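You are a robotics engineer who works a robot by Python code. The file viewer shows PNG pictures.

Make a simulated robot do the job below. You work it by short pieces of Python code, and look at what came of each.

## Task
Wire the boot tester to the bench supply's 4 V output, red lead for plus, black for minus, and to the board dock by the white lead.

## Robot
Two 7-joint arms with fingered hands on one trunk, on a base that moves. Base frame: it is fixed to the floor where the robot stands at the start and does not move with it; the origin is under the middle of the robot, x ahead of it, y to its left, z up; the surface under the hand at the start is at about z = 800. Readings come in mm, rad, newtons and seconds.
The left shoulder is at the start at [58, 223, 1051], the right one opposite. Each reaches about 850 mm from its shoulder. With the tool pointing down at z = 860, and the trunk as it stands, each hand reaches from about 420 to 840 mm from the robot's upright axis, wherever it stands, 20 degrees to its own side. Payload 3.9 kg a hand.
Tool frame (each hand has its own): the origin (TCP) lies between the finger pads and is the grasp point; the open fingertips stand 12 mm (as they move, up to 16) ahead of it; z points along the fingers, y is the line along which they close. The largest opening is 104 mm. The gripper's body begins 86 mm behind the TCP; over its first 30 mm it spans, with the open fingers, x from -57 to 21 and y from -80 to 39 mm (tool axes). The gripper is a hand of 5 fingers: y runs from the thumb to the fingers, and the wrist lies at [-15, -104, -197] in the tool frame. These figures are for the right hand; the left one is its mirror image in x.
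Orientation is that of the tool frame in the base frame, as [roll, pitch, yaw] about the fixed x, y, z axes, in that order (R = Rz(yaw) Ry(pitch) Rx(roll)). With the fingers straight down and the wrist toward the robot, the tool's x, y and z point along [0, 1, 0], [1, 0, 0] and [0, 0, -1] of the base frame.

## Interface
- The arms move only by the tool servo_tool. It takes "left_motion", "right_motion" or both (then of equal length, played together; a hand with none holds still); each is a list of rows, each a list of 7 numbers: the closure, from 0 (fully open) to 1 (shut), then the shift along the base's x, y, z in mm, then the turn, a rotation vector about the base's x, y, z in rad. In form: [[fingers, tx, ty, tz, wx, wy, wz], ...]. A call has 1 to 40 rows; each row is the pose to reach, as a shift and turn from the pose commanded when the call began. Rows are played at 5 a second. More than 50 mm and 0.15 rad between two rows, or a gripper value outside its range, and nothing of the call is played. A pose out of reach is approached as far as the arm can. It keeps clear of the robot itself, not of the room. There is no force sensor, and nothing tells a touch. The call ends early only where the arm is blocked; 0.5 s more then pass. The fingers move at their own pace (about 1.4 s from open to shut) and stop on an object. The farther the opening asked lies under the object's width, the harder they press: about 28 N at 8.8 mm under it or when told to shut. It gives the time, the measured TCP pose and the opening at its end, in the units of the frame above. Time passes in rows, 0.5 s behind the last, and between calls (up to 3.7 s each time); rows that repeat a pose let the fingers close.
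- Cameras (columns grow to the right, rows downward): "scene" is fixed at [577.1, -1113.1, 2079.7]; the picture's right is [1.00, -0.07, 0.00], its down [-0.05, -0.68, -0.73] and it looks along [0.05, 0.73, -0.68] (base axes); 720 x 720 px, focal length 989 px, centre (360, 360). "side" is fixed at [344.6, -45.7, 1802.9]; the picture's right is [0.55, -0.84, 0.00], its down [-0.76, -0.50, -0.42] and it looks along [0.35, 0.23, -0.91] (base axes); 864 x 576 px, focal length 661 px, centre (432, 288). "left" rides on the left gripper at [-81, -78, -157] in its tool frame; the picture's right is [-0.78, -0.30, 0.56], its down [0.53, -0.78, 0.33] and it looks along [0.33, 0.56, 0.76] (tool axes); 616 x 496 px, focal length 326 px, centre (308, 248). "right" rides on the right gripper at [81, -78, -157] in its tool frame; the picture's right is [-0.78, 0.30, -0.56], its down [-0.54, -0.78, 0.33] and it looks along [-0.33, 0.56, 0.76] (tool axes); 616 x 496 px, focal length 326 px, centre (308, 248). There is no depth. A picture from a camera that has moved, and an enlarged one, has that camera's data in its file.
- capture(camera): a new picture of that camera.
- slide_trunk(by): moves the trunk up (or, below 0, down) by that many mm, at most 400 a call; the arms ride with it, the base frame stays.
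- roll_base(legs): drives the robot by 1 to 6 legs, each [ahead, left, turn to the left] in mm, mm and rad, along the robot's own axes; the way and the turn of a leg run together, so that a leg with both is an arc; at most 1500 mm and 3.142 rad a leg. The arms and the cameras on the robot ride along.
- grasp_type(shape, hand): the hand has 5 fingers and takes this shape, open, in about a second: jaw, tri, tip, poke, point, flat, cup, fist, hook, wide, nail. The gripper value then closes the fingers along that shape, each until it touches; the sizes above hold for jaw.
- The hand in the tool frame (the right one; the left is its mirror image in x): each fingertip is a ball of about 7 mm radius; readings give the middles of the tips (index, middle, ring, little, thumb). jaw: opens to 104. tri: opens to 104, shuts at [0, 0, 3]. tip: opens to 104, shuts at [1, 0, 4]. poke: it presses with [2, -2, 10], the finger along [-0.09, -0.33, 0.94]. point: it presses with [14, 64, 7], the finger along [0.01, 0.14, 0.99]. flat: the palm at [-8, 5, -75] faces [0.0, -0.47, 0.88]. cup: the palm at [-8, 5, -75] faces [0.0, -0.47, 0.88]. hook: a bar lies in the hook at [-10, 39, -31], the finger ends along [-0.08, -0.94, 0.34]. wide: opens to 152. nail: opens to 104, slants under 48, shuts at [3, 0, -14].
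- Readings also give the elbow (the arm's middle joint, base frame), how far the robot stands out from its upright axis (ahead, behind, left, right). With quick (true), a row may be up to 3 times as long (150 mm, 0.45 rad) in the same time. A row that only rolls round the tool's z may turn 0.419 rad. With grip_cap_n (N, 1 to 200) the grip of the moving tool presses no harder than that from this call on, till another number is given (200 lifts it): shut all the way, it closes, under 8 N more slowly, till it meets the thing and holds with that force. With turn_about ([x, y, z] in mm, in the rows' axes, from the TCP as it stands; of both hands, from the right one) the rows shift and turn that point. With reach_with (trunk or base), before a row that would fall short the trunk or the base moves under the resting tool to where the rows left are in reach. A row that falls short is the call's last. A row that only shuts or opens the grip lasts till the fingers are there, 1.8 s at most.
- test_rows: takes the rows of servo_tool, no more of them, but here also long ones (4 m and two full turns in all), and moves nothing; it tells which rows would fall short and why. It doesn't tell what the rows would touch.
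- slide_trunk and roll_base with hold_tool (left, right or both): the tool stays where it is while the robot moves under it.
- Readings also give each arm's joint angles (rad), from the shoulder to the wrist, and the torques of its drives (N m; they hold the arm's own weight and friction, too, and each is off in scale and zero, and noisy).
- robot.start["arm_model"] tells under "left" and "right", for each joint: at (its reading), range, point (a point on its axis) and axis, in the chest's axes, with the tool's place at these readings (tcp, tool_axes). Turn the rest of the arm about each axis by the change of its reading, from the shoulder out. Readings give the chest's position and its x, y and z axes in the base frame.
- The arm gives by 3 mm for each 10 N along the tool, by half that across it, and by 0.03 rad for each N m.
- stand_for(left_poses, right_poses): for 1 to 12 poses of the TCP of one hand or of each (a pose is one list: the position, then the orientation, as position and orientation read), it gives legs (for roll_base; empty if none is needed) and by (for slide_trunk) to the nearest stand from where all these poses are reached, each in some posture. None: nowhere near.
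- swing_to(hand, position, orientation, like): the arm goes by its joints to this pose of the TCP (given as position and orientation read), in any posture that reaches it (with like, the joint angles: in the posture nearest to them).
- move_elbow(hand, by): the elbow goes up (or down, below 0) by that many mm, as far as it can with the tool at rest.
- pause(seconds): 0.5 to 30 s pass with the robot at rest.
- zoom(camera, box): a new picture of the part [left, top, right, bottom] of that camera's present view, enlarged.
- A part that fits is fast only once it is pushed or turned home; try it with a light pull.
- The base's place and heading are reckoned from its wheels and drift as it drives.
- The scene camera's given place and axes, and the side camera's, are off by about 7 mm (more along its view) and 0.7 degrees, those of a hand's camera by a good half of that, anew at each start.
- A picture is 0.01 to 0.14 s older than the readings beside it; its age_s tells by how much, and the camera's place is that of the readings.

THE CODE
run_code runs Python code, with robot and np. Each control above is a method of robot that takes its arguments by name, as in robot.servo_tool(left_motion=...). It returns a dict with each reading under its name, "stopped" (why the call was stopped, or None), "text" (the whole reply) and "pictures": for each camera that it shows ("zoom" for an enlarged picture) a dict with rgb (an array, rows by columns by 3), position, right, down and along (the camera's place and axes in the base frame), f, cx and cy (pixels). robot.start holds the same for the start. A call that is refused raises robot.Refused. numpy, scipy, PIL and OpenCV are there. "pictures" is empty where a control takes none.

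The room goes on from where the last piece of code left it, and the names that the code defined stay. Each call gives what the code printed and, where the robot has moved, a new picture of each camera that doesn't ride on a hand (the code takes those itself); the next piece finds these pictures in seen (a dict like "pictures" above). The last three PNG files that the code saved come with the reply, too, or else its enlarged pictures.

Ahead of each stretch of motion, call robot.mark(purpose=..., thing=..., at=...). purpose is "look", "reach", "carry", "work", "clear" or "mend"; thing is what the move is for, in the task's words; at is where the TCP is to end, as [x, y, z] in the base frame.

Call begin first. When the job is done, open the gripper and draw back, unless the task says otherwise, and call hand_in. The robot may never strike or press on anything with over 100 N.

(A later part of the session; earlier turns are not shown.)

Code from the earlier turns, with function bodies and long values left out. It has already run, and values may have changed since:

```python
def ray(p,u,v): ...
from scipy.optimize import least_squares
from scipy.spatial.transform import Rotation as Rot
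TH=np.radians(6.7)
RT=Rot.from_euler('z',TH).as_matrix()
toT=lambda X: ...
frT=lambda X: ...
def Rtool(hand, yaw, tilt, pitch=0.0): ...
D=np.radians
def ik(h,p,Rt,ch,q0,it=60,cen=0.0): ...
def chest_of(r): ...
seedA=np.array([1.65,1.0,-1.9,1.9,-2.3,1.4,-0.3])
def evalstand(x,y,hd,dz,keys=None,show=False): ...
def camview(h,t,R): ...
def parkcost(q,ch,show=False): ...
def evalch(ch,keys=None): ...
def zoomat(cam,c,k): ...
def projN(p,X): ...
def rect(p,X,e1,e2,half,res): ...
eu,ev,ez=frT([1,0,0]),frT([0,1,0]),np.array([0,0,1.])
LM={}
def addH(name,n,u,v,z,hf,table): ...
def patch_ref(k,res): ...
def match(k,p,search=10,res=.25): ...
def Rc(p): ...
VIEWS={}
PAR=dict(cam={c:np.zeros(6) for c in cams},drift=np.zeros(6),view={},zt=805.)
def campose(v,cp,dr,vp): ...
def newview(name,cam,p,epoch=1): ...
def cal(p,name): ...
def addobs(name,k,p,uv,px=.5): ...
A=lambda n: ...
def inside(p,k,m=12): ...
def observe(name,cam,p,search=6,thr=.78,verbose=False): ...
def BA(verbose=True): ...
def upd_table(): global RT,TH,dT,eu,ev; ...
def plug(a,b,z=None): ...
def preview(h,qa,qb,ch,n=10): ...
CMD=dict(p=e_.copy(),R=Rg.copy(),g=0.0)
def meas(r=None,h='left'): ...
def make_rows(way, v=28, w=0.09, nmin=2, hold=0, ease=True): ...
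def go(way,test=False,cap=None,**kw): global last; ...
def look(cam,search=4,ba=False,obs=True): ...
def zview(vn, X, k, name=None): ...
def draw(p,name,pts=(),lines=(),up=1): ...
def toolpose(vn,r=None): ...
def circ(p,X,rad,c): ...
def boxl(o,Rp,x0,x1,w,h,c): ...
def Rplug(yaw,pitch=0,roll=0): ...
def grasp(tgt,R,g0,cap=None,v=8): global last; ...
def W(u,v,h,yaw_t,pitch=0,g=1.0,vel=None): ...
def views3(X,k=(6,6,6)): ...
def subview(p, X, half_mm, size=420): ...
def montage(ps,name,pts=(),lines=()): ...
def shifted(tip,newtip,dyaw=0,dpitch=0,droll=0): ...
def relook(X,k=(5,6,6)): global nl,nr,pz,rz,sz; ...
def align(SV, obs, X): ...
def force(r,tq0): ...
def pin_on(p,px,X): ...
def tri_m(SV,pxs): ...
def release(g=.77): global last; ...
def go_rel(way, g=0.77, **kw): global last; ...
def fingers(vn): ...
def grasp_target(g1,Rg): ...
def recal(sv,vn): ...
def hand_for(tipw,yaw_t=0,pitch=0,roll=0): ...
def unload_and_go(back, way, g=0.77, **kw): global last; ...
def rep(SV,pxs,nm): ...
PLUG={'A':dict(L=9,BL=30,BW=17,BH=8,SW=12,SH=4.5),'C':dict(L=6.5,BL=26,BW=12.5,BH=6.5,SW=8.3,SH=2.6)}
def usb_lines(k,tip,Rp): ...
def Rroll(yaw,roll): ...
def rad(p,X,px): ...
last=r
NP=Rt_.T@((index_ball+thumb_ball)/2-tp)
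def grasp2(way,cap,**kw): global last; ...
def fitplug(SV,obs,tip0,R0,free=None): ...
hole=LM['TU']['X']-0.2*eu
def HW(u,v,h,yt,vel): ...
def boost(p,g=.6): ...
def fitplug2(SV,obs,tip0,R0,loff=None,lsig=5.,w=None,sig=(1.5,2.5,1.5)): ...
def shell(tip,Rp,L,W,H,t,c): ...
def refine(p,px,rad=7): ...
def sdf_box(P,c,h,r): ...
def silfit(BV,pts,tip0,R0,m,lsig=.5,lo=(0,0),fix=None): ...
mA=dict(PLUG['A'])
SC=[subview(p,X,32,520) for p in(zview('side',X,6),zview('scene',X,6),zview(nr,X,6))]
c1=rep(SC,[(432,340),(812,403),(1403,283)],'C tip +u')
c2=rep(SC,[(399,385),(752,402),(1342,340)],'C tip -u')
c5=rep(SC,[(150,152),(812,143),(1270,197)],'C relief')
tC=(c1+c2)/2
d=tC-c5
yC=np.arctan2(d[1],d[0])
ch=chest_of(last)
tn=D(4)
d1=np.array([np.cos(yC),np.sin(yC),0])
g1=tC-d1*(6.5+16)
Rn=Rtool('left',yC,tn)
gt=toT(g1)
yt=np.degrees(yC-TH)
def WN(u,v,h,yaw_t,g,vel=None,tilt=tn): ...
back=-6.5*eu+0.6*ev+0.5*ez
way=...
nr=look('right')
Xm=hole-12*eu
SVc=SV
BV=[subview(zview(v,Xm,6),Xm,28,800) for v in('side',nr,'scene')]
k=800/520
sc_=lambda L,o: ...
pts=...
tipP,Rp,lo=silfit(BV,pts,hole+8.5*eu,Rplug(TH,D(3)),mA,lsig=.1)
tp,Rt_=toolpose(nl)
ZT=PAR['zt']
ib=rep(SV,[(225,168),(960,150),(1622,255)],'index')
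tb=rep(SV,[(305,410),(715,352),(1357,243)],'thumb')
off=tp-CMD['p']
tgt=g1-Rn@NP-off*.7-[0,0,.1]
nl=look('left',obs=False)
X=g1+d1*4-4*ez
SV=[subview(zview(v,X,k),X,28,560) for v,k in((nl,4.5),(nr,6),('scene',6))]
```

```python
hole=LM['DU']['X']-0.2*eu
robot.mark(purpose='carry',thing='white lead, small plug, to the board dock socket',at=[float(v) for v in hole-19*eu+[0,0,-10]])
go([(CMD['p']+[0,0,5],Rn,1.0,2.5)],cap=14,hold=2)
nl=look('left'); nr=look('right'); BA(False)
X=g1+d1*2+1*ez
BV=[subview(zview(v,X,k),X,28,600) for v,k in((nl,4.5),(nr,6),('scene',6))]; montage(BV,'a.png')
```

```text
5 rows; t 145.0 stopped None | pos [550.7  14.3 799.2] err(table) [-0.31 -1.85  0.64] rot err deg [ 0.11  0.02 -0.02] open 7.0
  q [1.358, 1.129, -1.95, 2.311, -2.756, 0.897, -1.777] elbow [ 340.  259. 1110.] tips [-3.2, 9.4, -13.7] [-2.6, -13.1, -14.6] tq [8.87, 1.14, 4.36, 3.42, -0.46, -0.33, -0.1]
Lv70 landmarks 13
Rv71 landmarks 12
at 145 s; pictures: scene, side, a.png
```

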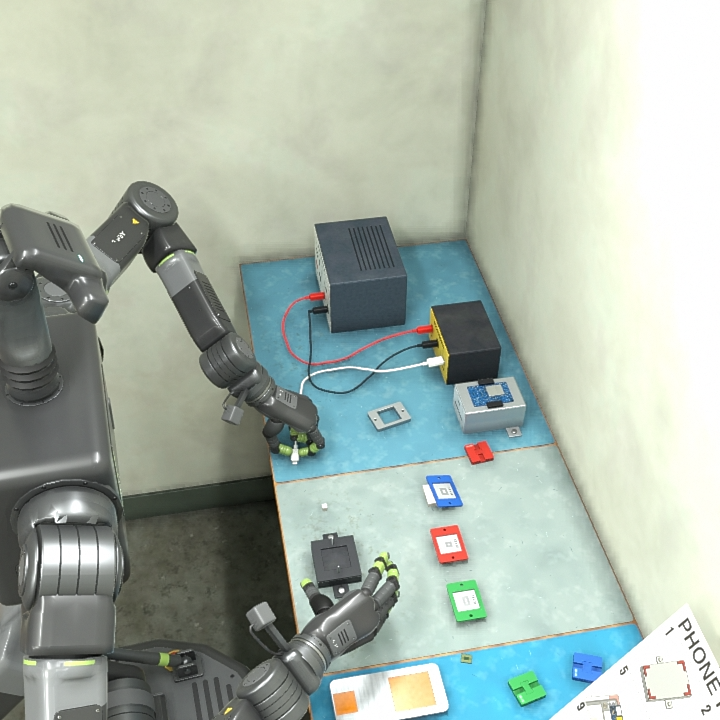

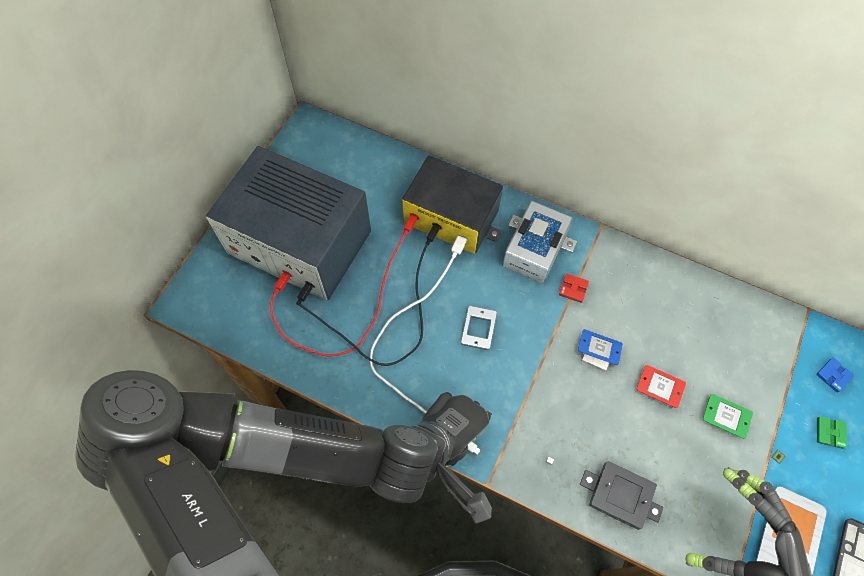

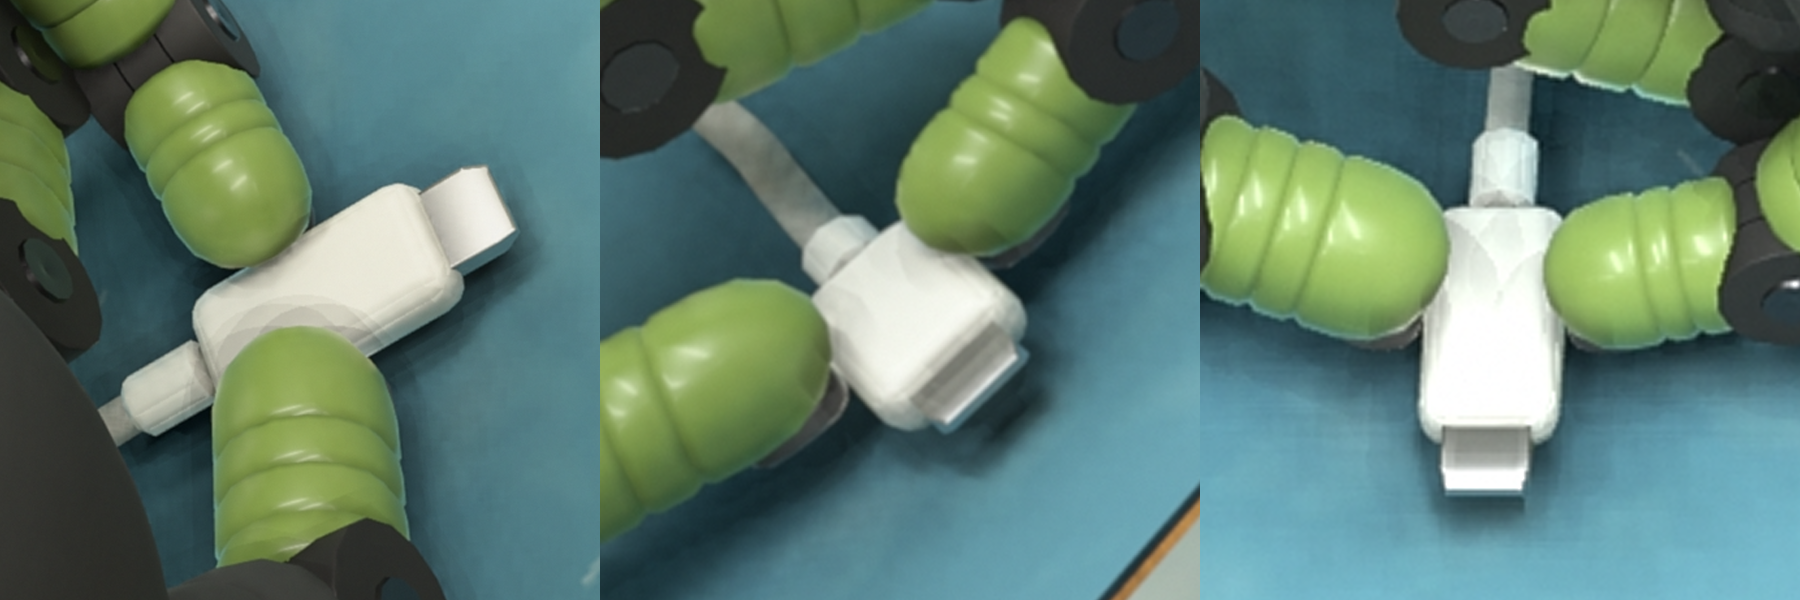

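```python
def silfit2(BV,pts,cor,tip0,R0,m,lsig=.5,dsig=(.15,.4,.4,.4,.3)):
    w=BV[0]['rgb'].shape[1]
    rays=[(i,part,refine(BV[i],(px[0]-w*i,px[1]),5)) for i,part,pxs in pts for px in pxs]
    O=np.array([ray(BV[i],*px)[0] for i,_,px in rays]);Dd=np.array([ray(BV[i],*px)[1] for i,_,px in rays]); isl=np.array([i==0 for i,_,_ in rays]); isb=np.array([p=='b' for _,p,_ in rays])
    t0_=((tip0-20*R0[:,0]-O)*Dd).sum(1); sg=np.array([[.1,.18,.13,.13][i] for i,_,_ in rays])
    dims0=np.array([m['BL'],m['BW'],m['BH'],m.get('r',2.),m.get('Rr',3.)])
    CR=[(i,np.array(mp,float),*ray(BV[i],px[0]-w*i,px[1])) for mp,pxs in cor for i,px in enumerate(pxs) if px is not None]
    def f(x):
        R=R0@Rot.from_rotvec(x[3:6]).as_matrix(); BL,BW,BH,rr,Rr=dims0+x[8:]; lo=x[6]*BV[0]['right']+x[7]*BV[0]['down']; Oo=O+isl[:,None]*lo
        o=(Oo-tip0-x[:3])@R; d=Dd@R
        F=lambda t:sdf_box(o+d*t[:,None],np.array([-m['L']-BL/2,0,0]),np.array([BL,BW,BH])/2,rr)
        a,b=t0_-40,t0_+40
        for _ in range(45):
            c,e=a+(b-a)*.382,a+(b-a)*.618; k=F(c)<F(e); b=np.where(k,e,b); a=np.where(k,a,c)
        rb=F((a+b)/2); nn=np.cross(d,[1,0,0]); nn/=np.linalg.norm(nn,axis=1)[:,None]; rc=np.abs((o*nn).sum(1))-Rr
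        ex=[]
        for i,mp,oo,dd in CR:
            v=tip0+x[:3]+R@mp-(oo+(lo if i==0 else 0)); v=v-(v@dd)*dd; ex+=[v@BV[i]['right']/[.15,.25,.17,.17][i],v@BV[i]['down']/[.15,.25,.17,.17][i]]
        return np.r_[np.where(isb,rb,rc)/sg,ex,(x[6:8])/lsig,x[8:]/dsig,x[3]/.08]
    s=least_squares(f,np.zeros(13),loss='soft_l1',f_scale=1.5,x_scale=[1,1,1,.03,.03,.03]+[1]*7,jac='3-point'); R=R0@Rot.from_rotvec(s.x[3:6]).as_matrix()
    sd=np.sqrt(np.diag(np.linalg.inv(s.jac.T@s.jac))); e=Rot.from_matrix(RT.T@R).as_euler('ZYX',degrees=True)
    print('rms',np.sqrt(np.mean(s.fun**2)).round(2),'yaw %.1f pitch %.1f roll %.1f'%(e[0],-e[1],e[2]),'left off',s.x[6:8],'dims',dims0+s.x[8:],'sd',sd[:3],np.degrees(sd[3:6])); print(s.fun[:-8].round(1))
    return tip0+s.x[:3],R,dims0+s.x[8:]
upd_table(); ZT=PAR['zt']
pts=[(0,'b',[(228,280),(330,214),(375,189),(385,347),(440,315),(194,322)]),(0,'r',[(140,371),(180,345),(165,431),(200,408)]),
(1,'b',[(862,400),(880,420),(990,274),(1012,295),(885,234),(825,283)]),(2,'b',[(1423,360),(1421,410),(1563,360),(1561,410),(1460,209),(1545,209)]),(2,'r',[(1473,160),(1537,160)])]
cor=[((-6.5,4.15,1.3),[(420,194),(990,325),(1529,427)]),((-6.5,-4.15,1.3),[(452,266),(912,398),(1443,427)]),((0,3.55,.6),[(486,167),(1027,354),(1522,490)]),((0,-3.55,.6),[(517,229),(944,424),(1447,490)])]
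tipP,Rp,dm=silfit2(BV,pts,cor,tC+[0,0,5],Rplug(yC),PLUG['C'],dsig=(.5,.5,.6,.5,.3)); print(toT(tipP)-[0,0,ZT])
mC=dict(PLUG['C']); mC.update(BL=dm[0],BW=dm[1],BH=dm[2],r=dm[3],Rr=dm[4]); PLUG['C']=mC
montage(BV,'a.png',lines=usb_lines('C',tipP,Rp))
tp,Rt_=toolpose(nl); INH=dict(tip=Rt_.T@(tipP-tp),R=Rt_.T@Rp); print(INH['tip'])
hole=LM['DU']['X']-0.2*eu
pa,Ra=hand_for(hole-8*eu)
way=[(CMD['p']+[0,0,20],CMD['R'],1.0,8),HW(585,-50,65,-88,15),HW(690,-40,95,-55,18),HW(785,-24,85,-18,16),HW(820,-15,52,-2,12),(pa,Ra,1.0,7)]
rows=go(way,test=True,w=.1)
pe,Re=hand_for(hole+13*eu); print(ik('left',pe,Re,chest_of(last),seedA,cen=.5)[:3])
```

```text
rms 0.67 yaw -100.6 pitch -3.5 roll -1.4 left off [ 0.13 -0.24] dims [25.61 12.89  6.65  2.38  3.1 ] sd [0.06 0.22 0.22] [1.07 0.38 0.17]
[ 0.2  0.   0.4 -0.4 -0.8 -0.2 -0.1 -0.2  0.3  0.6  0.5  0.7  0.3  0.7  0.3  0.9  0.5 -0.3 -0.4 -0.2 -0.4 -0.  -1.2  0.3  0.3 -1.   1.2 -0.8  1.6  1.2  0.9
  0.7 -0.8  0.  -0.3  0.3 -0.3 -0.9 -2.   0.1  0.3 -0.2 -0.9  0.1  0.3 -0.2 -0.7 -0.9]
[543.2  -71.26   6.57]
[-25.52  -0.67  -6.18]
27 rows: every row is in reach
left fingertips at the last pose, as now bent (base frame): [[808.0, 88.0, 847.0], [792.0, 74.0, 890.0], [775.0, 69.0, 895.0], [762.0, 68.0, 898.0], [809.0, 65.0, 848.0]]
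(array([ 1.51,  0.15, -1.91,  0.8 , -2.02,  1.53, -0.88]), np.float64(0.15116556346423934), np.float64(0.47330118494010387))
at 145 s; pictures: scene, side, a.png
```

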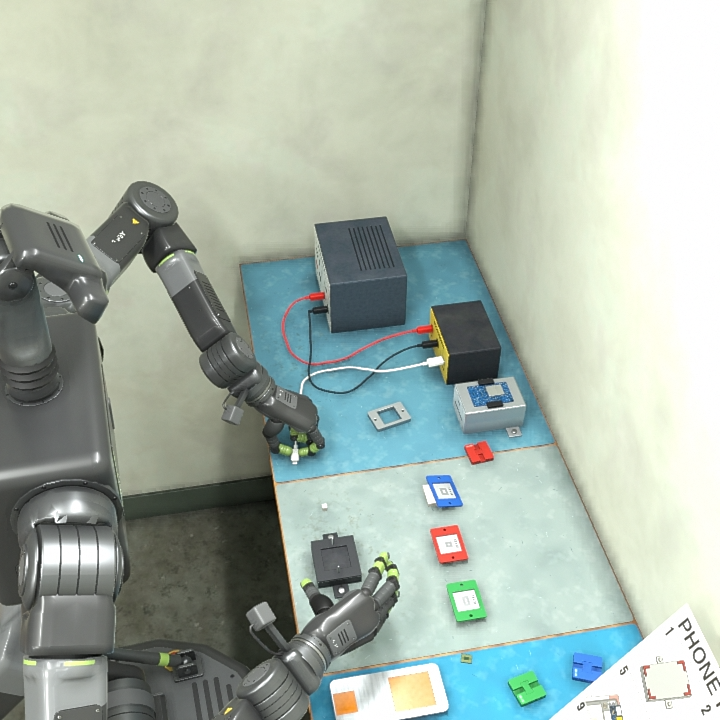

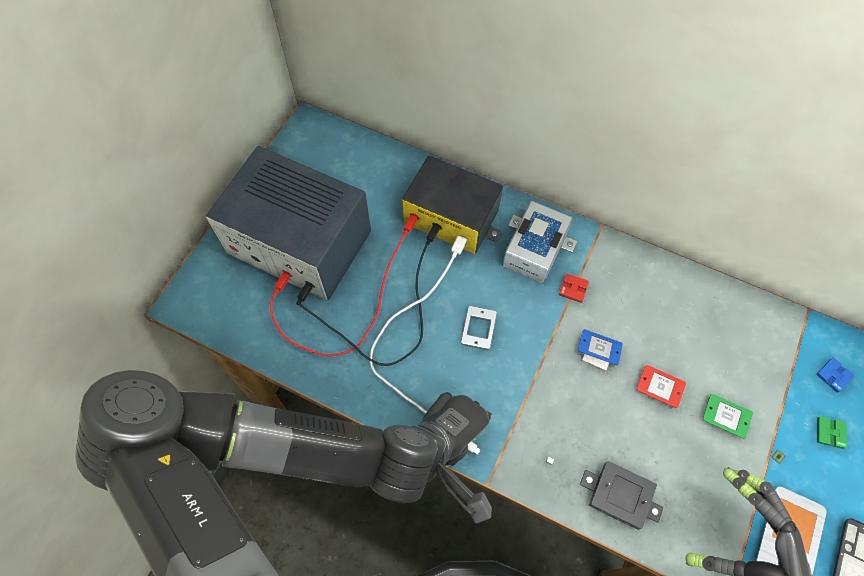

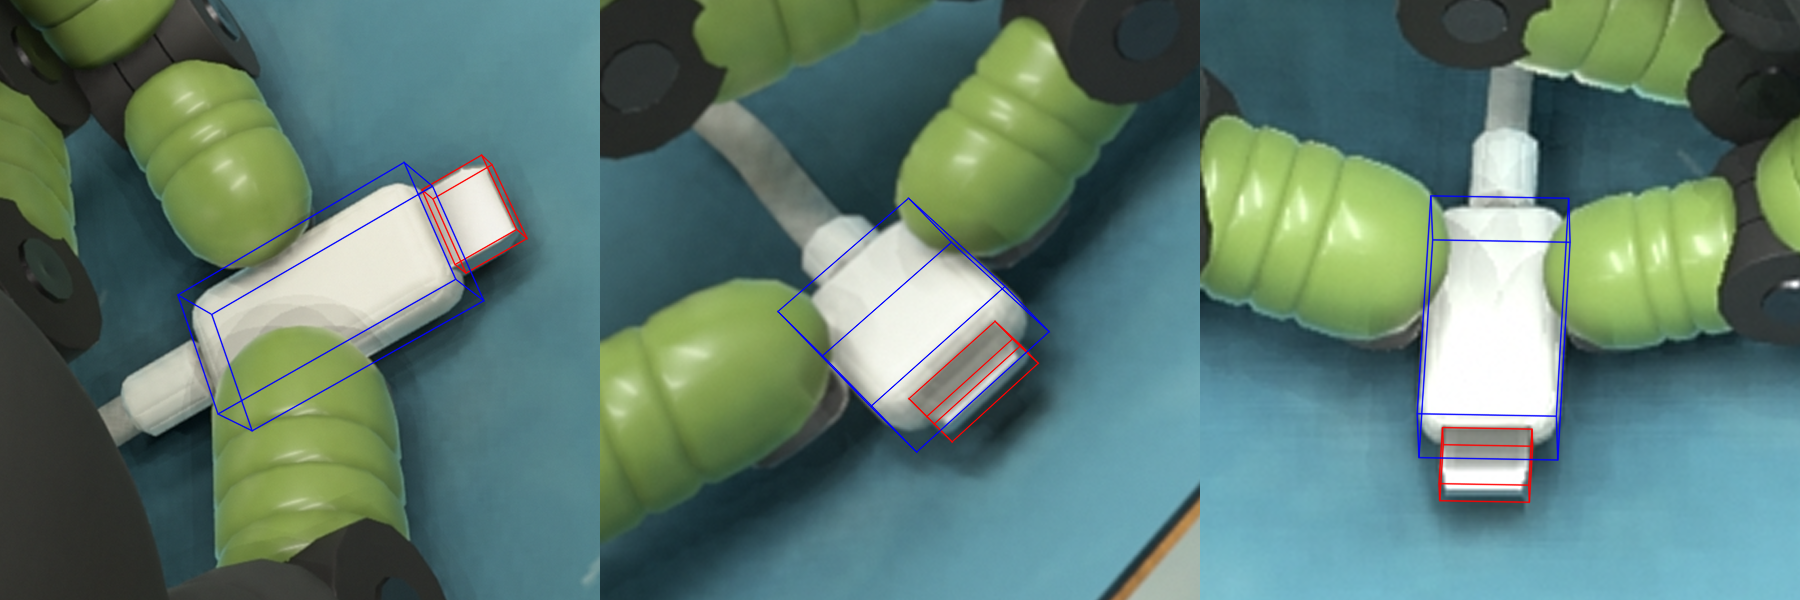

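```python
go(way,w=.1)
nl=look('left'); nr=look('right'); BA(False)
tp,Rt_=toolpose(nl); tipP=tp+Rt_@INH['tip']; Rp=Rt_@INH['R']; print(toT(tipP-hole))
Xm=hole-24*eu
BV=[boost(subview(zview(v,Xm,k),Xm,30,900),.8) for v,k in((nl,4.2),(nr,6),('scene',6))]
for p,nm in zip(BV,'abc'): draw(p,nm+'.png',lines=boxl(hole,Rplug(TH),0,0,9.6,3.6,(0,255,0)))
```

```text
27 rows; t 151.5 stopped None | pos [808.5  78.9 833.3] err(table) [1.26 0.05 0.02] rot err deg [0.05 0.03 0.18] open 6.4
  q [1.41, 0.253, -1.63, 0.991, -2.279, 1.7, -0.862] elbow [ 525.   48. 1088.] tips [-3.2, 9.4, -13.7] [-2.3, -13.6, -15.1] tq [18.38, -1.23, 4.25, 1.04, -0.53, 0.36, -0.1]
Lv72 landmarks 4
Rv73 landmarks 16
[-6.77 -0.59 -0.13]
at 152 s; pictures: scene, side, a.png, b.png, c.png
```

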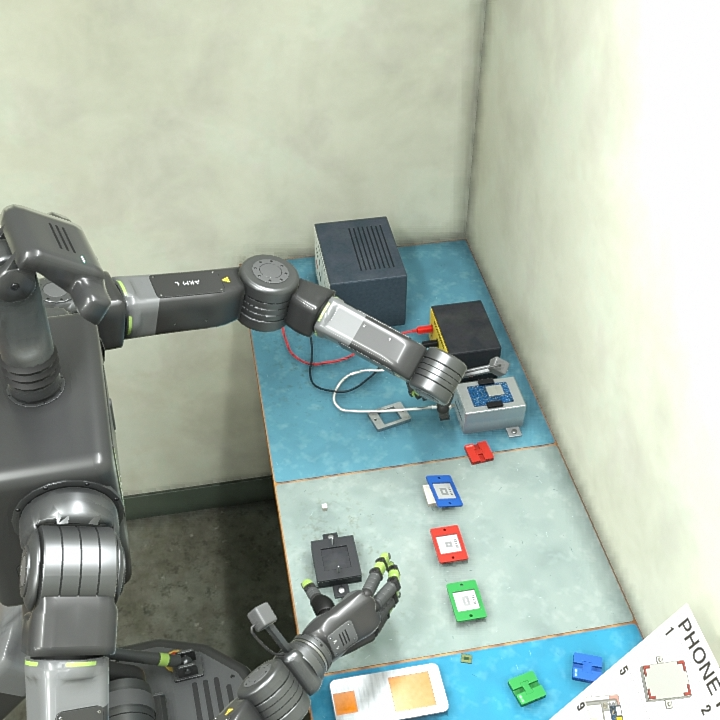

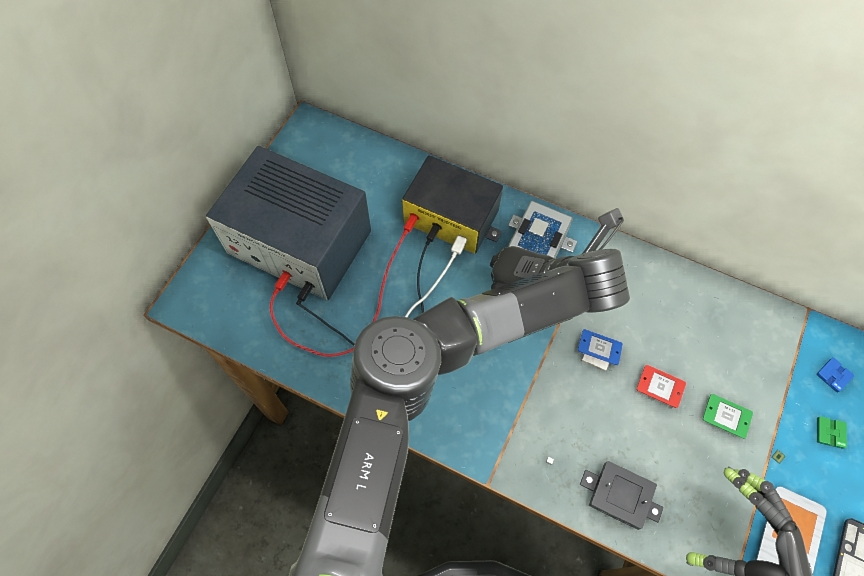

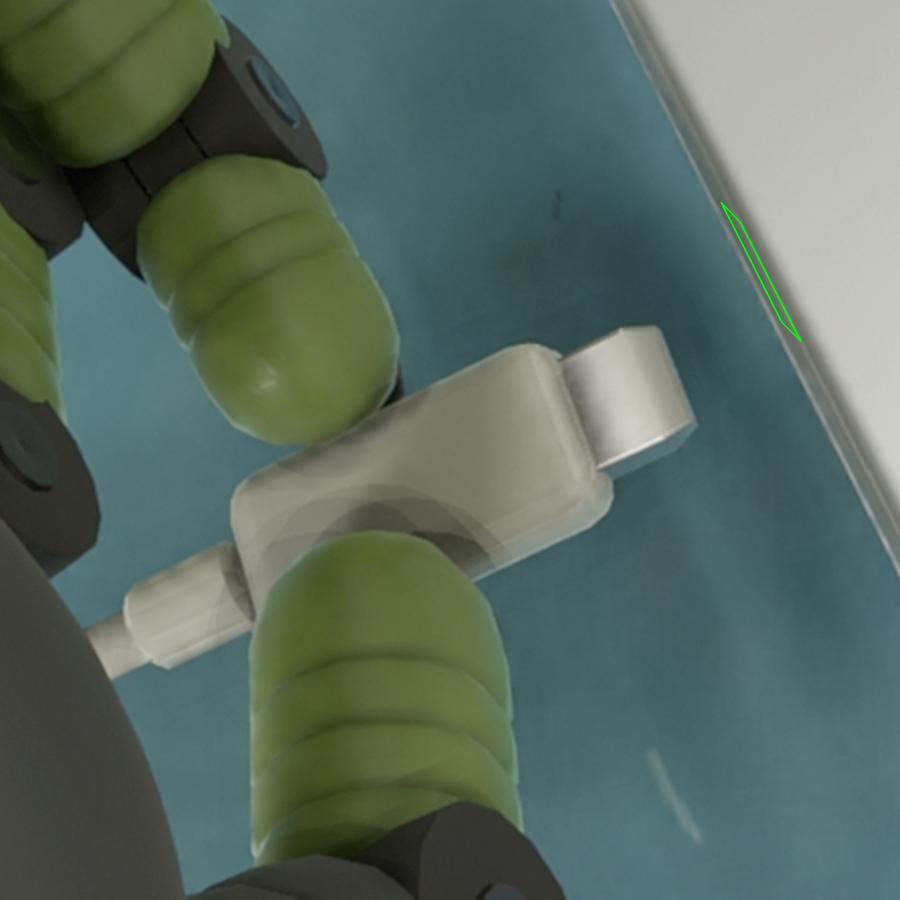

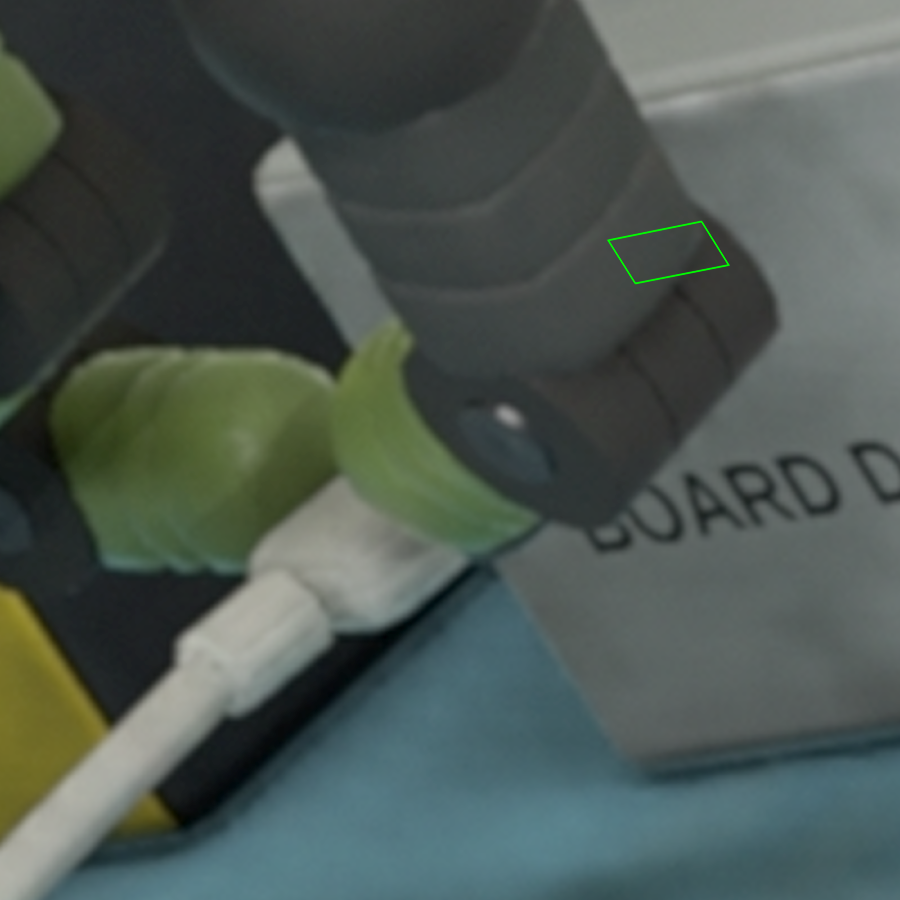

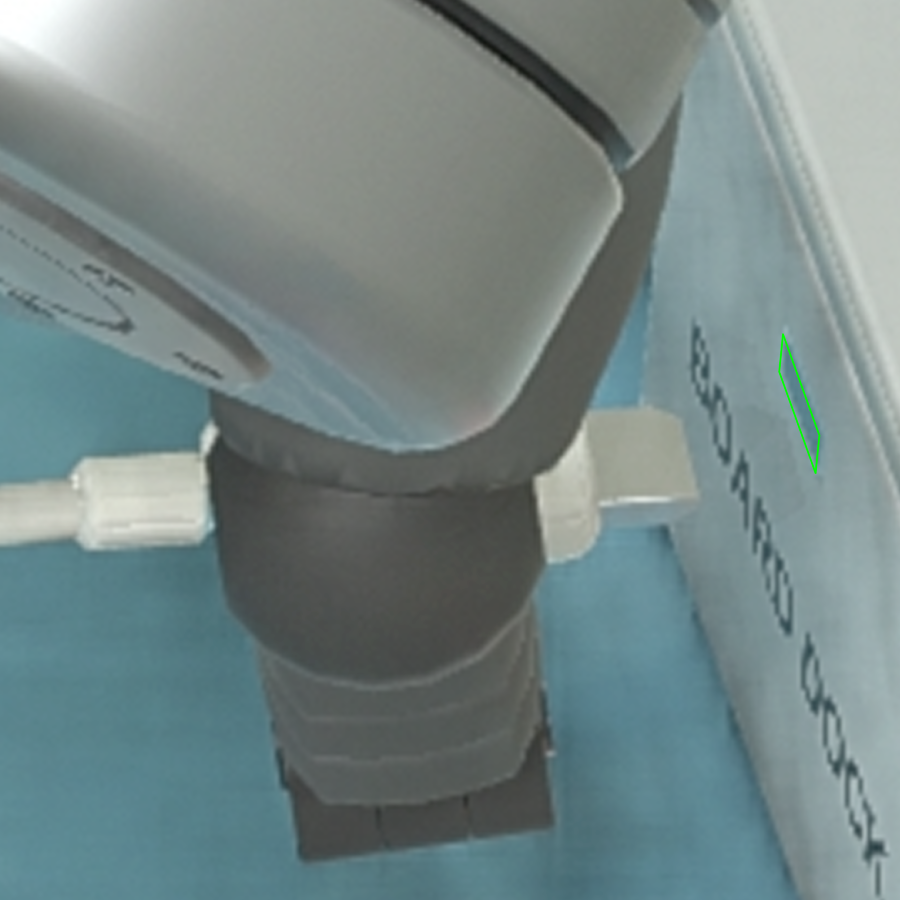

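```python
def off(i,L): return [(x+900*i,y) for x,y in L]
pts=[(0,'b',[(260,470),(420,390),(500,350),(490,574),(580,530),(232,520)]),(0,'r',[(150,578),(210,547),(185,661),(240,634)]),
(1,'b',off(1,[(275,527),(320,488),(410,608),(450,574),(360,632)])),(1,'r',off(1,[(205,612),(245,580),(270,690),(315,650)])),
(2,'b',off(2,[(560,561)])),(2,'r',off(2,[(110,457),(180,452),(110,550),(190,546)]))]
S2=lambda x,y:(x+1800,y)
cor=[((-6.5,4.15,1.3),[(559,358),None,None]),((-6.5,-4.15,1.3),[(597,468),None,S2(597,504)]),((-2,4.15,1.3),[(622,327),None,S2(655,407)]),((-2,-4.15,1.3),[(661,440),None,S2(667,498)]),((-2,-4.15,-1.3),[None,None,S2(668,523)]),((0,3.4,.55),[(658,327),None,S2(682,419)]),((0,-3.4,.55),[(694,420),None,S2(697,494)])]
tipP,Rp,dm=silfit2(BV,pts,cor,tipP,Rp,mC,lsig=.4); print(toT(tipP-hole))
montage([subview(p,Xm,30,600) for p in BV],'a.png',lines=shell(tipP,Rp,6.5,8.3,2.6,2,.75)+usb_lines('C',tipP,Rp)[12:]+boxl(hole,Rplug(TH),0,0,9.6,3.6,(0,255,0)))
print(list(VIEWS[nl]['obs']),PAR['view'][nl],list(VIEWS[nr]['obs']))
```

```text
rms 0.77 yaw -4.3 pitch -0.4 roll 2.3 left off [-0.12  0.1 ] dims [25.71 12.59  7.    2.25  3.1 ] sd [0.1  0.23 0.27] [1.23 0.44 0.28]
[-0.1 -0.  -0.   0.1 -0.1  0.3 -0.9  0.1 -0.2 -0.1 -0.1 -0.1  0.5  0.5  0.5  1.3  1.3  0.4  0.  -0.5 -0.1 -0.2 -0.2  0.   0.7 -0.3  1.7  0.4  2.6 -0.6 -0.6
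  0.6 -2.4 -0.6  0.7 -0.1  1.3 -0.1 -0.3  0.3 -1.2  0.7 -1.   0.1 -1.5 -0.1  0.   0.3]
[-8.38 -2.98 -1.07]
['pcb', 'm11', 'm15', 'm16'] [ 0.28  0.35 -0.27 -0.   -0.    0.  ] ['m0', 'm6', 'm11', 'm13', 'm14', 'm15', 'm16', 'm19', 'm25', 'm26', 'm27', 'm28', 'm29', 'm30', 'm34', 'm42']
at 152 s; pictures: a.png
```

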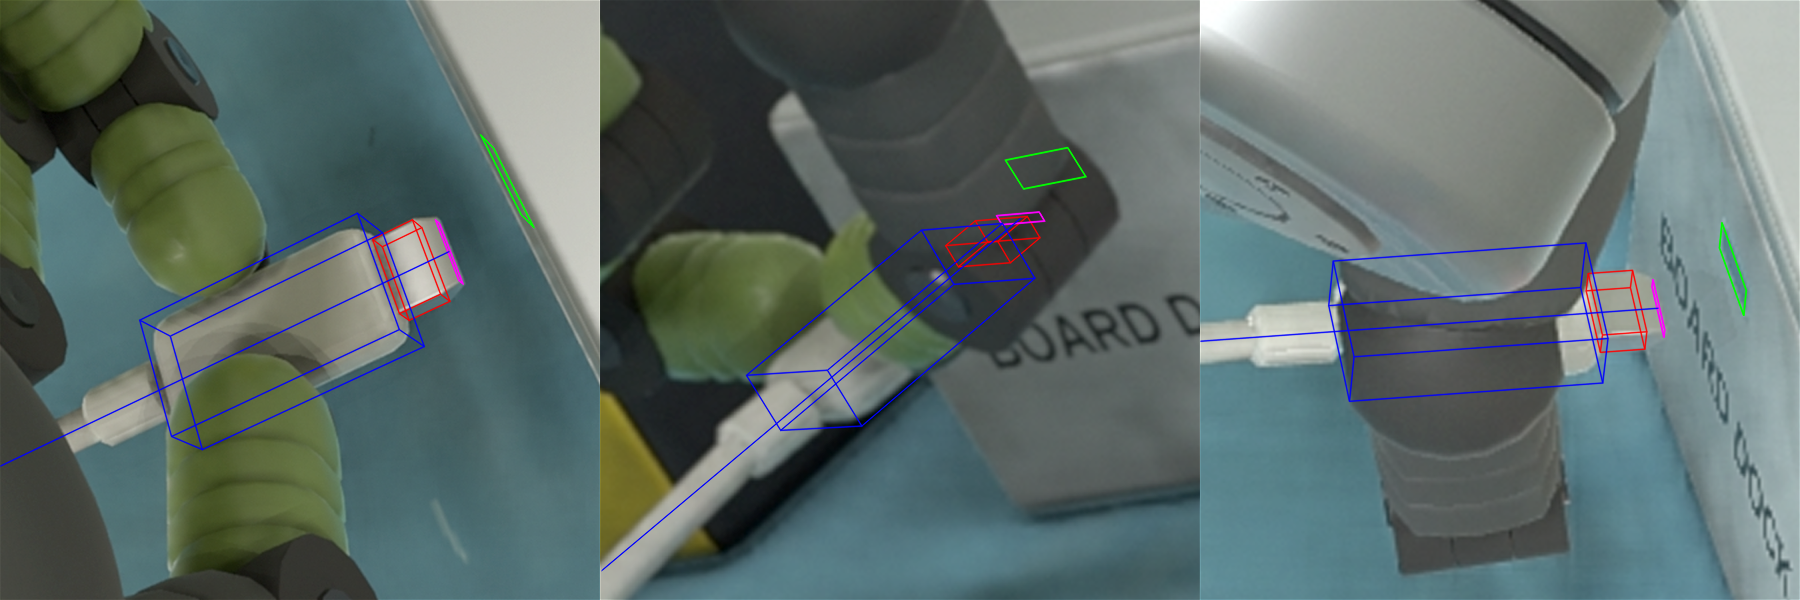

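```python
tp,Rt_=toolpose(nl); INH=dict(tip=Rt_.T@(tipP-tp),R=Rt_.T@Rp); print(INH['tip'])
p_,R_=shifted(tipP,hole-2.2*eu,3.5,1.5,-1.6)
go([(p_,R_,1.0)],v=2.5,w=.04,nmin=4,hold=1); tq0=np.array(last['left_joint torques'])
nl=look('left'); nr=look('right'); BA(False)
tp,Rt_=toolpose(nl); tipP=tp+Rt_@INH['tip']; Rp=Rt_@INH['R']; print(toT(tipP-hole))
Xm=hole-20*eu
BV=[boost(subview(zview(v,Xm,k),Xm,28,900),.8) for v,k in((nl,4.5),(nr,6),('scene',6))]
for p,nm in zip(BV,'abc'): draw(p,nm+'.png',lines=boxl(hole,Rplug(TH),0,0,9.6,3.6,(0,255,0)))
```

```text
[-23.89  -3.13  -5.5 ]
5 rows; t 152.7 stopped None | pos [812.8  79.8 833.6] err(table) [-0.54 -0.89 -0.02] rot err deg [-0.1  -0.09 -0.27] open 6.4
  q [1.405, 0.244, -1.609, 0.955, -2.274, 1.686, -0.824] elbow [ 523.   45. 1089.] tips [-3.2, 9.4, -13.7] [-2.3, -13.6, -15.1] tq [18.62, -1.22, 3.73, 1.01, -0.58, 0.16, -0.16]
Lv74 landmarks 4
Rv75 landmarks 16
[-3.89  0.46  0.11]
at 153 s; pictures: scene, side, a.png, b.png, c.png
```

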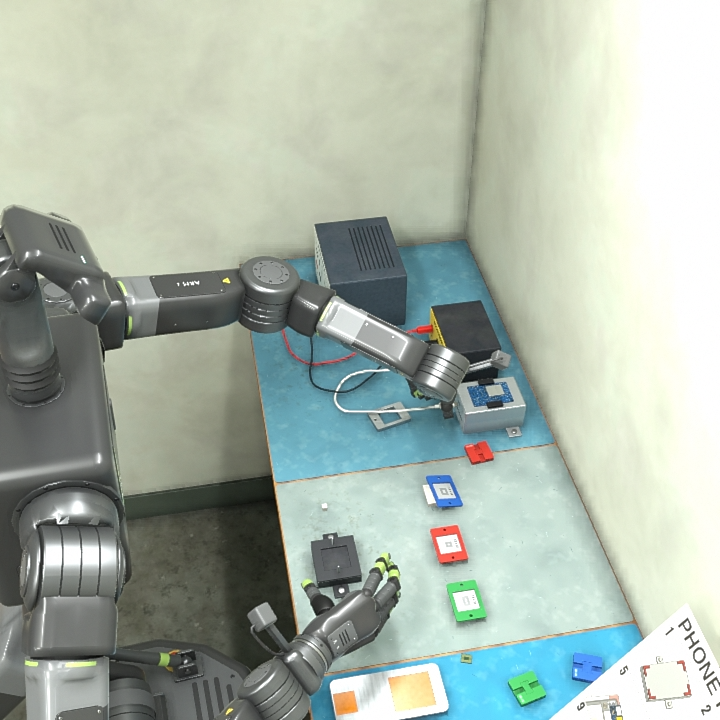

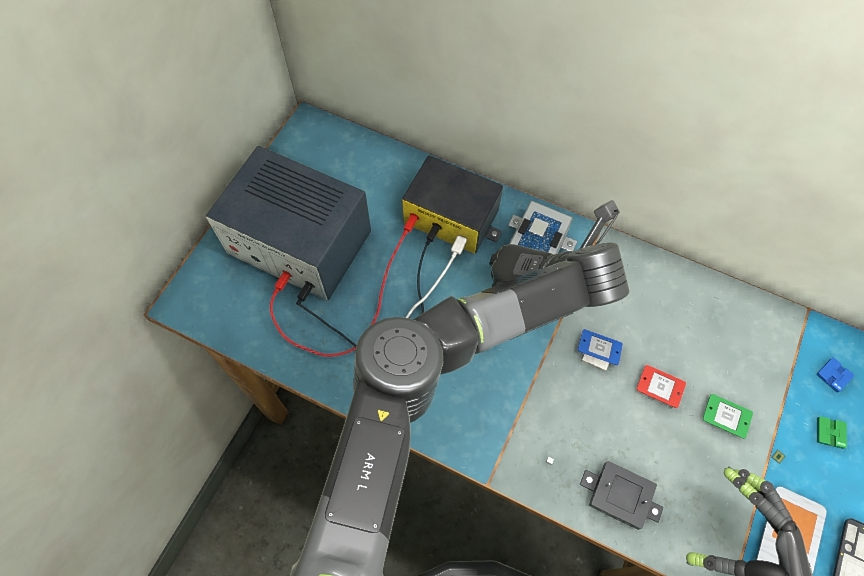

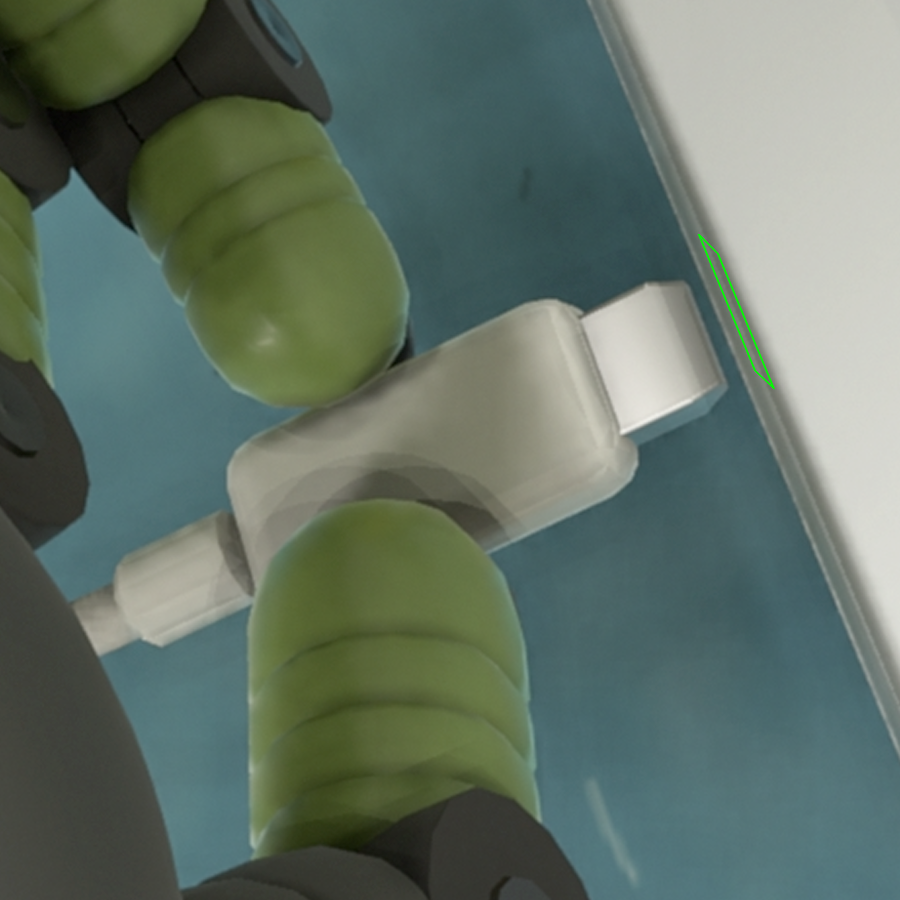

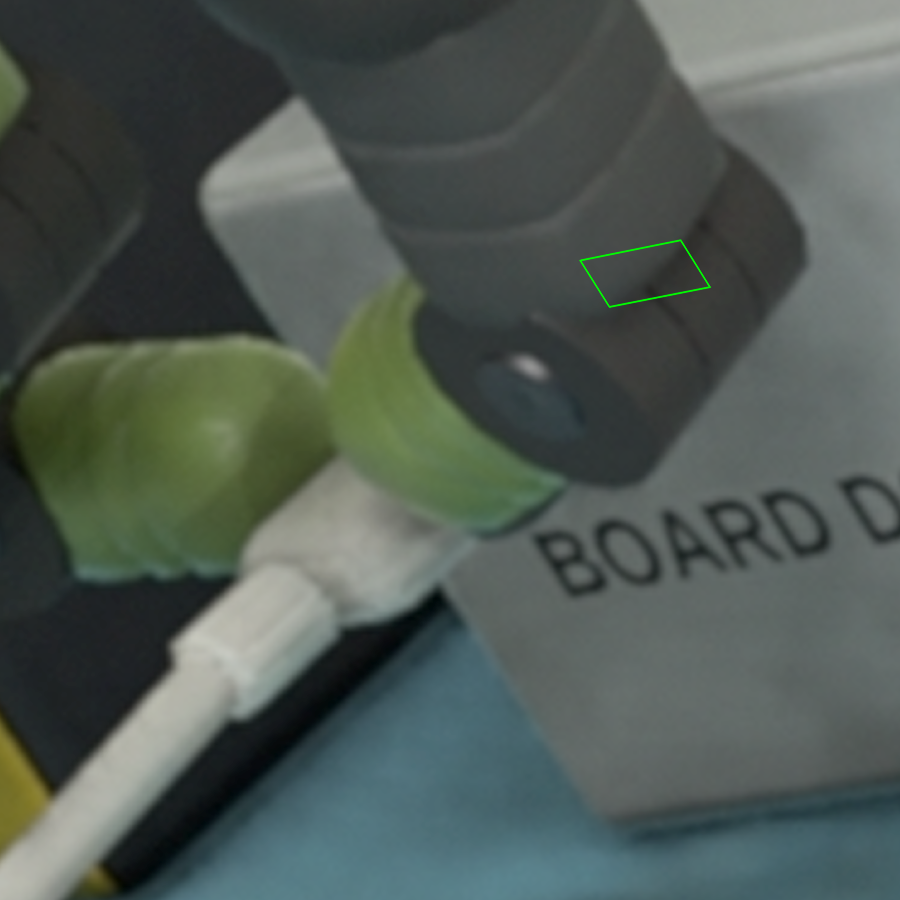

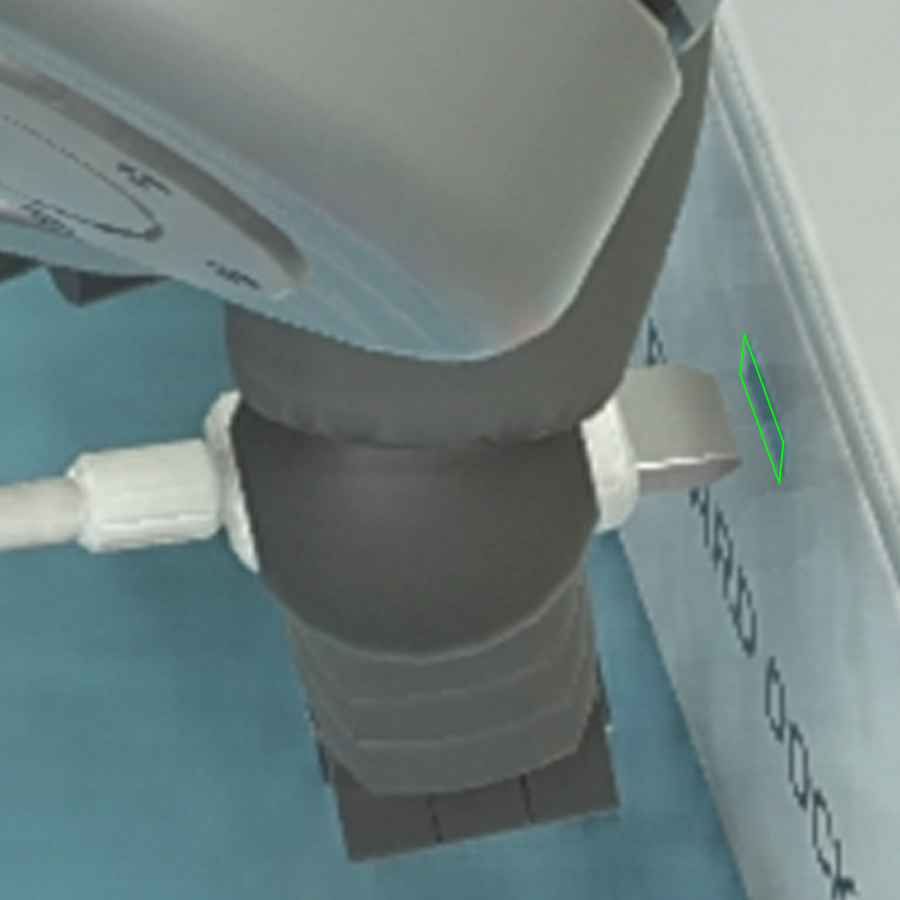

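```python
pts=[(0,'b',[(260,436),(430,351),(505,311),(505,546),(600,501),(229,490)]),(0,'r',[(140,548),(205,517),(180,638),(240,610)]),
(1,'b',off(1,[(270,515),(320,473),(420,596),(455,561),(365,624)])),(1,'r',off(1,[(200,610),(235,582),(275,691),(320,649)])),
(2,'b',off(2,[(605,531),(206,440),(236,552)])),(2,'r',off(2,[(110,451),(180,442),(110,549),(195,540)]))]
cor=[((-6.5,4.15,1.3),[(581,316),None,None]),((-6.5,-4.15,1.3),[(621,434),None,S2(637,467)]),((-2,4.15,1.3),[(649,282),None,S2(680,363)]),((-2,-4.15,1.3),[(690,404),None,S2(707,458)]),((-2,-4.15,-1.3),[None,None,S2(708,484)]),((0,3.4,.55),[(686,282),None,S2(712,373)]),((0,-3.4,.55),[(724,381),None,S2(738,455)])]
tipP,Rp,dm=silfit2(BV,pts,cor,tipP,Rp,mC,lsig=.4); print(toT(tipP-hole))
montage([subview(p,Xm+8*eu,22,600) for p in BV],'a.png',lines=shell(tipP,Rp,6.5,8.3,2.6,2,.75)+boxl(hole,Rplug(TH),0,0,9.6,3.6,(0,255,0)))
```

```text
rms 0.61 yaw -1.0 pitch 0.9 roll 1.3 left off [-0.11 -0.05] dims [25.7  12.68  6.87  2.32  3.11] sd [0.08 0.21 0.25] [1.21 0.4  0.25]
[ 0.1 -0.1  0.   0.1 -0.1  0.9 -0.3  0.1 -0.2 -0.1  0.1  0.   0.9 -0.   0.2  1.   0.8  0.6  0.7 -1.1  0.3 -1.  -0.4 -0.6  0.1 -0.5  0.2 -0.7  1.6 -0.1  0.8
 -0.  -1.4  0.5 -0.5 -0.6  0.5 -0.4  1.  -0.2 -0.2  0.7 -1.3  0.7  0.   0.4 -1.3  0.1 -0.1 -0.8]
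[-2.47 -0.29 -0.22]
at 153 s; pictures: a.png
```

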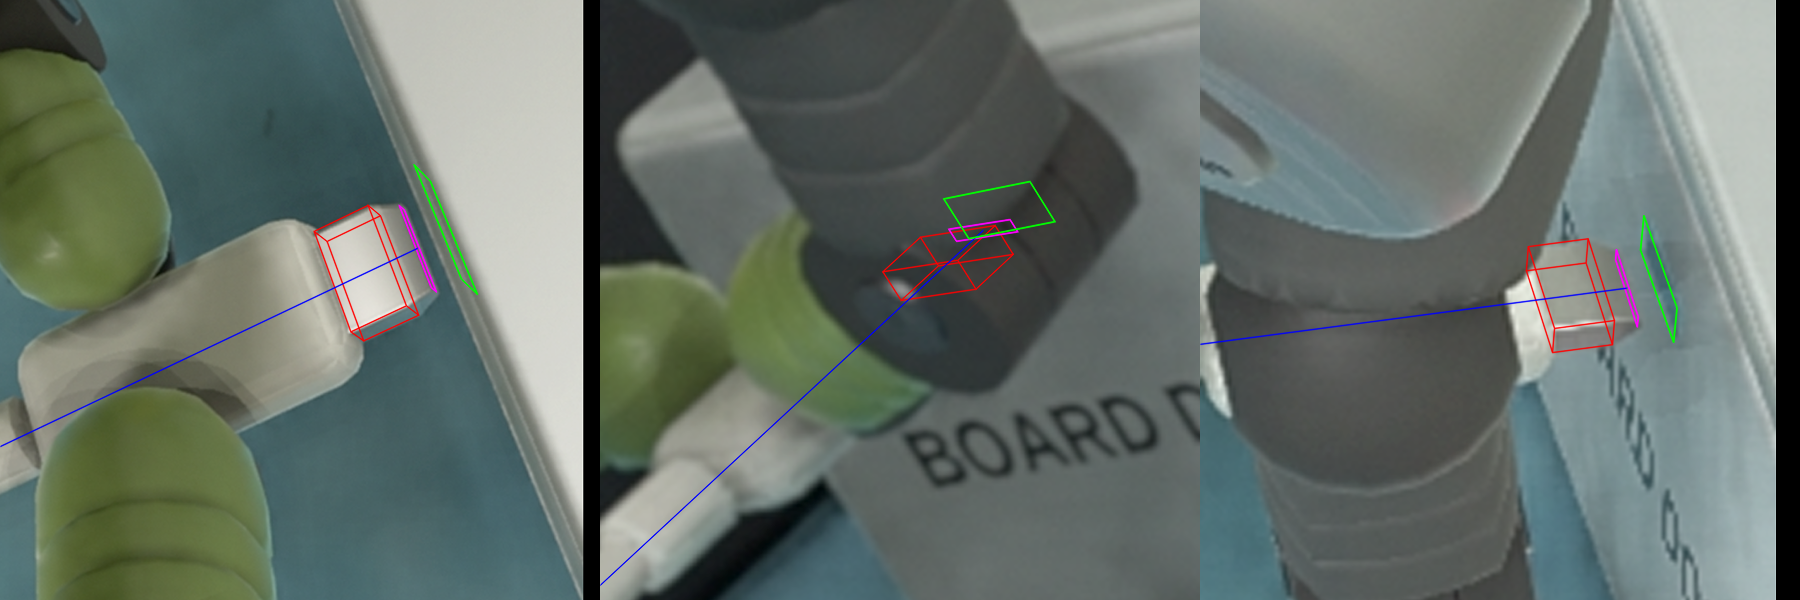

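```python
p1,R1=shifted(tipP,hole-0.3*eu,0.5,0,-0.3)
p2,R2=shifted(tipP,hole+3*eu,1.0,0,-0.6)
p3,R3=shifted(tipP,hole+(6.5+5.0)*eu-0.4*ev-0.8*ez,1.0,1.2,-0.6)
robot.mark(purpose='work',thing='white small plug into the board dock socket',at=[float(v) for v in p2+3.5*eu])
way=[(p1,R1,1.0,1.2),(p2,R2,1.0,1.4),(p3,R3,1.0,2.0)]
go(way,test=True,hold=1); go(way,hold=1); print(force(last,tq0))
nl=look('left'); nr=look('right'); BA(False)
Xm=hole-16*eu
BV=[boost(subview(zview(v,Xm,k),Xm,28,600),.8) for v,k in((nl,4.5),(nr,6),('scene',6))]
montage(BV,'a.png',lines=usb_lines('C',hole+6.5*eu,Rplug(TH))[12:]+[(hole,hole-60*eu,(0,255,0))]); montage(BV,'b.png')
```

```text
12 rows: every row is in reach
left fingertips at the last pose, as now bent (base frame): [[826.0, 91.0, 846.0], [809.0, 77.0, 889.0], [792.0, 72.0, 892.0], [780.0, 70.0, 895.0], [828.0, 69.0, 848.0]]
12 rows; t 155.4 stopped None | pos [825.7  80.1 833.5] err(table) [-1.81 -1.42  0.99] rot err deg [0.01 0.07 0.02] open 5.9
  q [1.407, 0.206, -1.606, 0.867, -2.274, 1.653, -0.838] elbow [ 527.   33. 1087.] tips [-3.2, 9.4, -13.7] [-1.9, -12.8, -14.0] tq [19.84, -2.06, 4.01, 1.39, -0.94, -0.59, -0.01]
(array([ 3.58, -0.94,  0.3 ]), array([-0.1 , -0.09, -0.24,  0.22, -0.01,  0.01,  0.03]))
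Lv76 landmarks 3
Rv77 landmarks 16
at 155 s; pictures: scene, side, a.png, b.png
```

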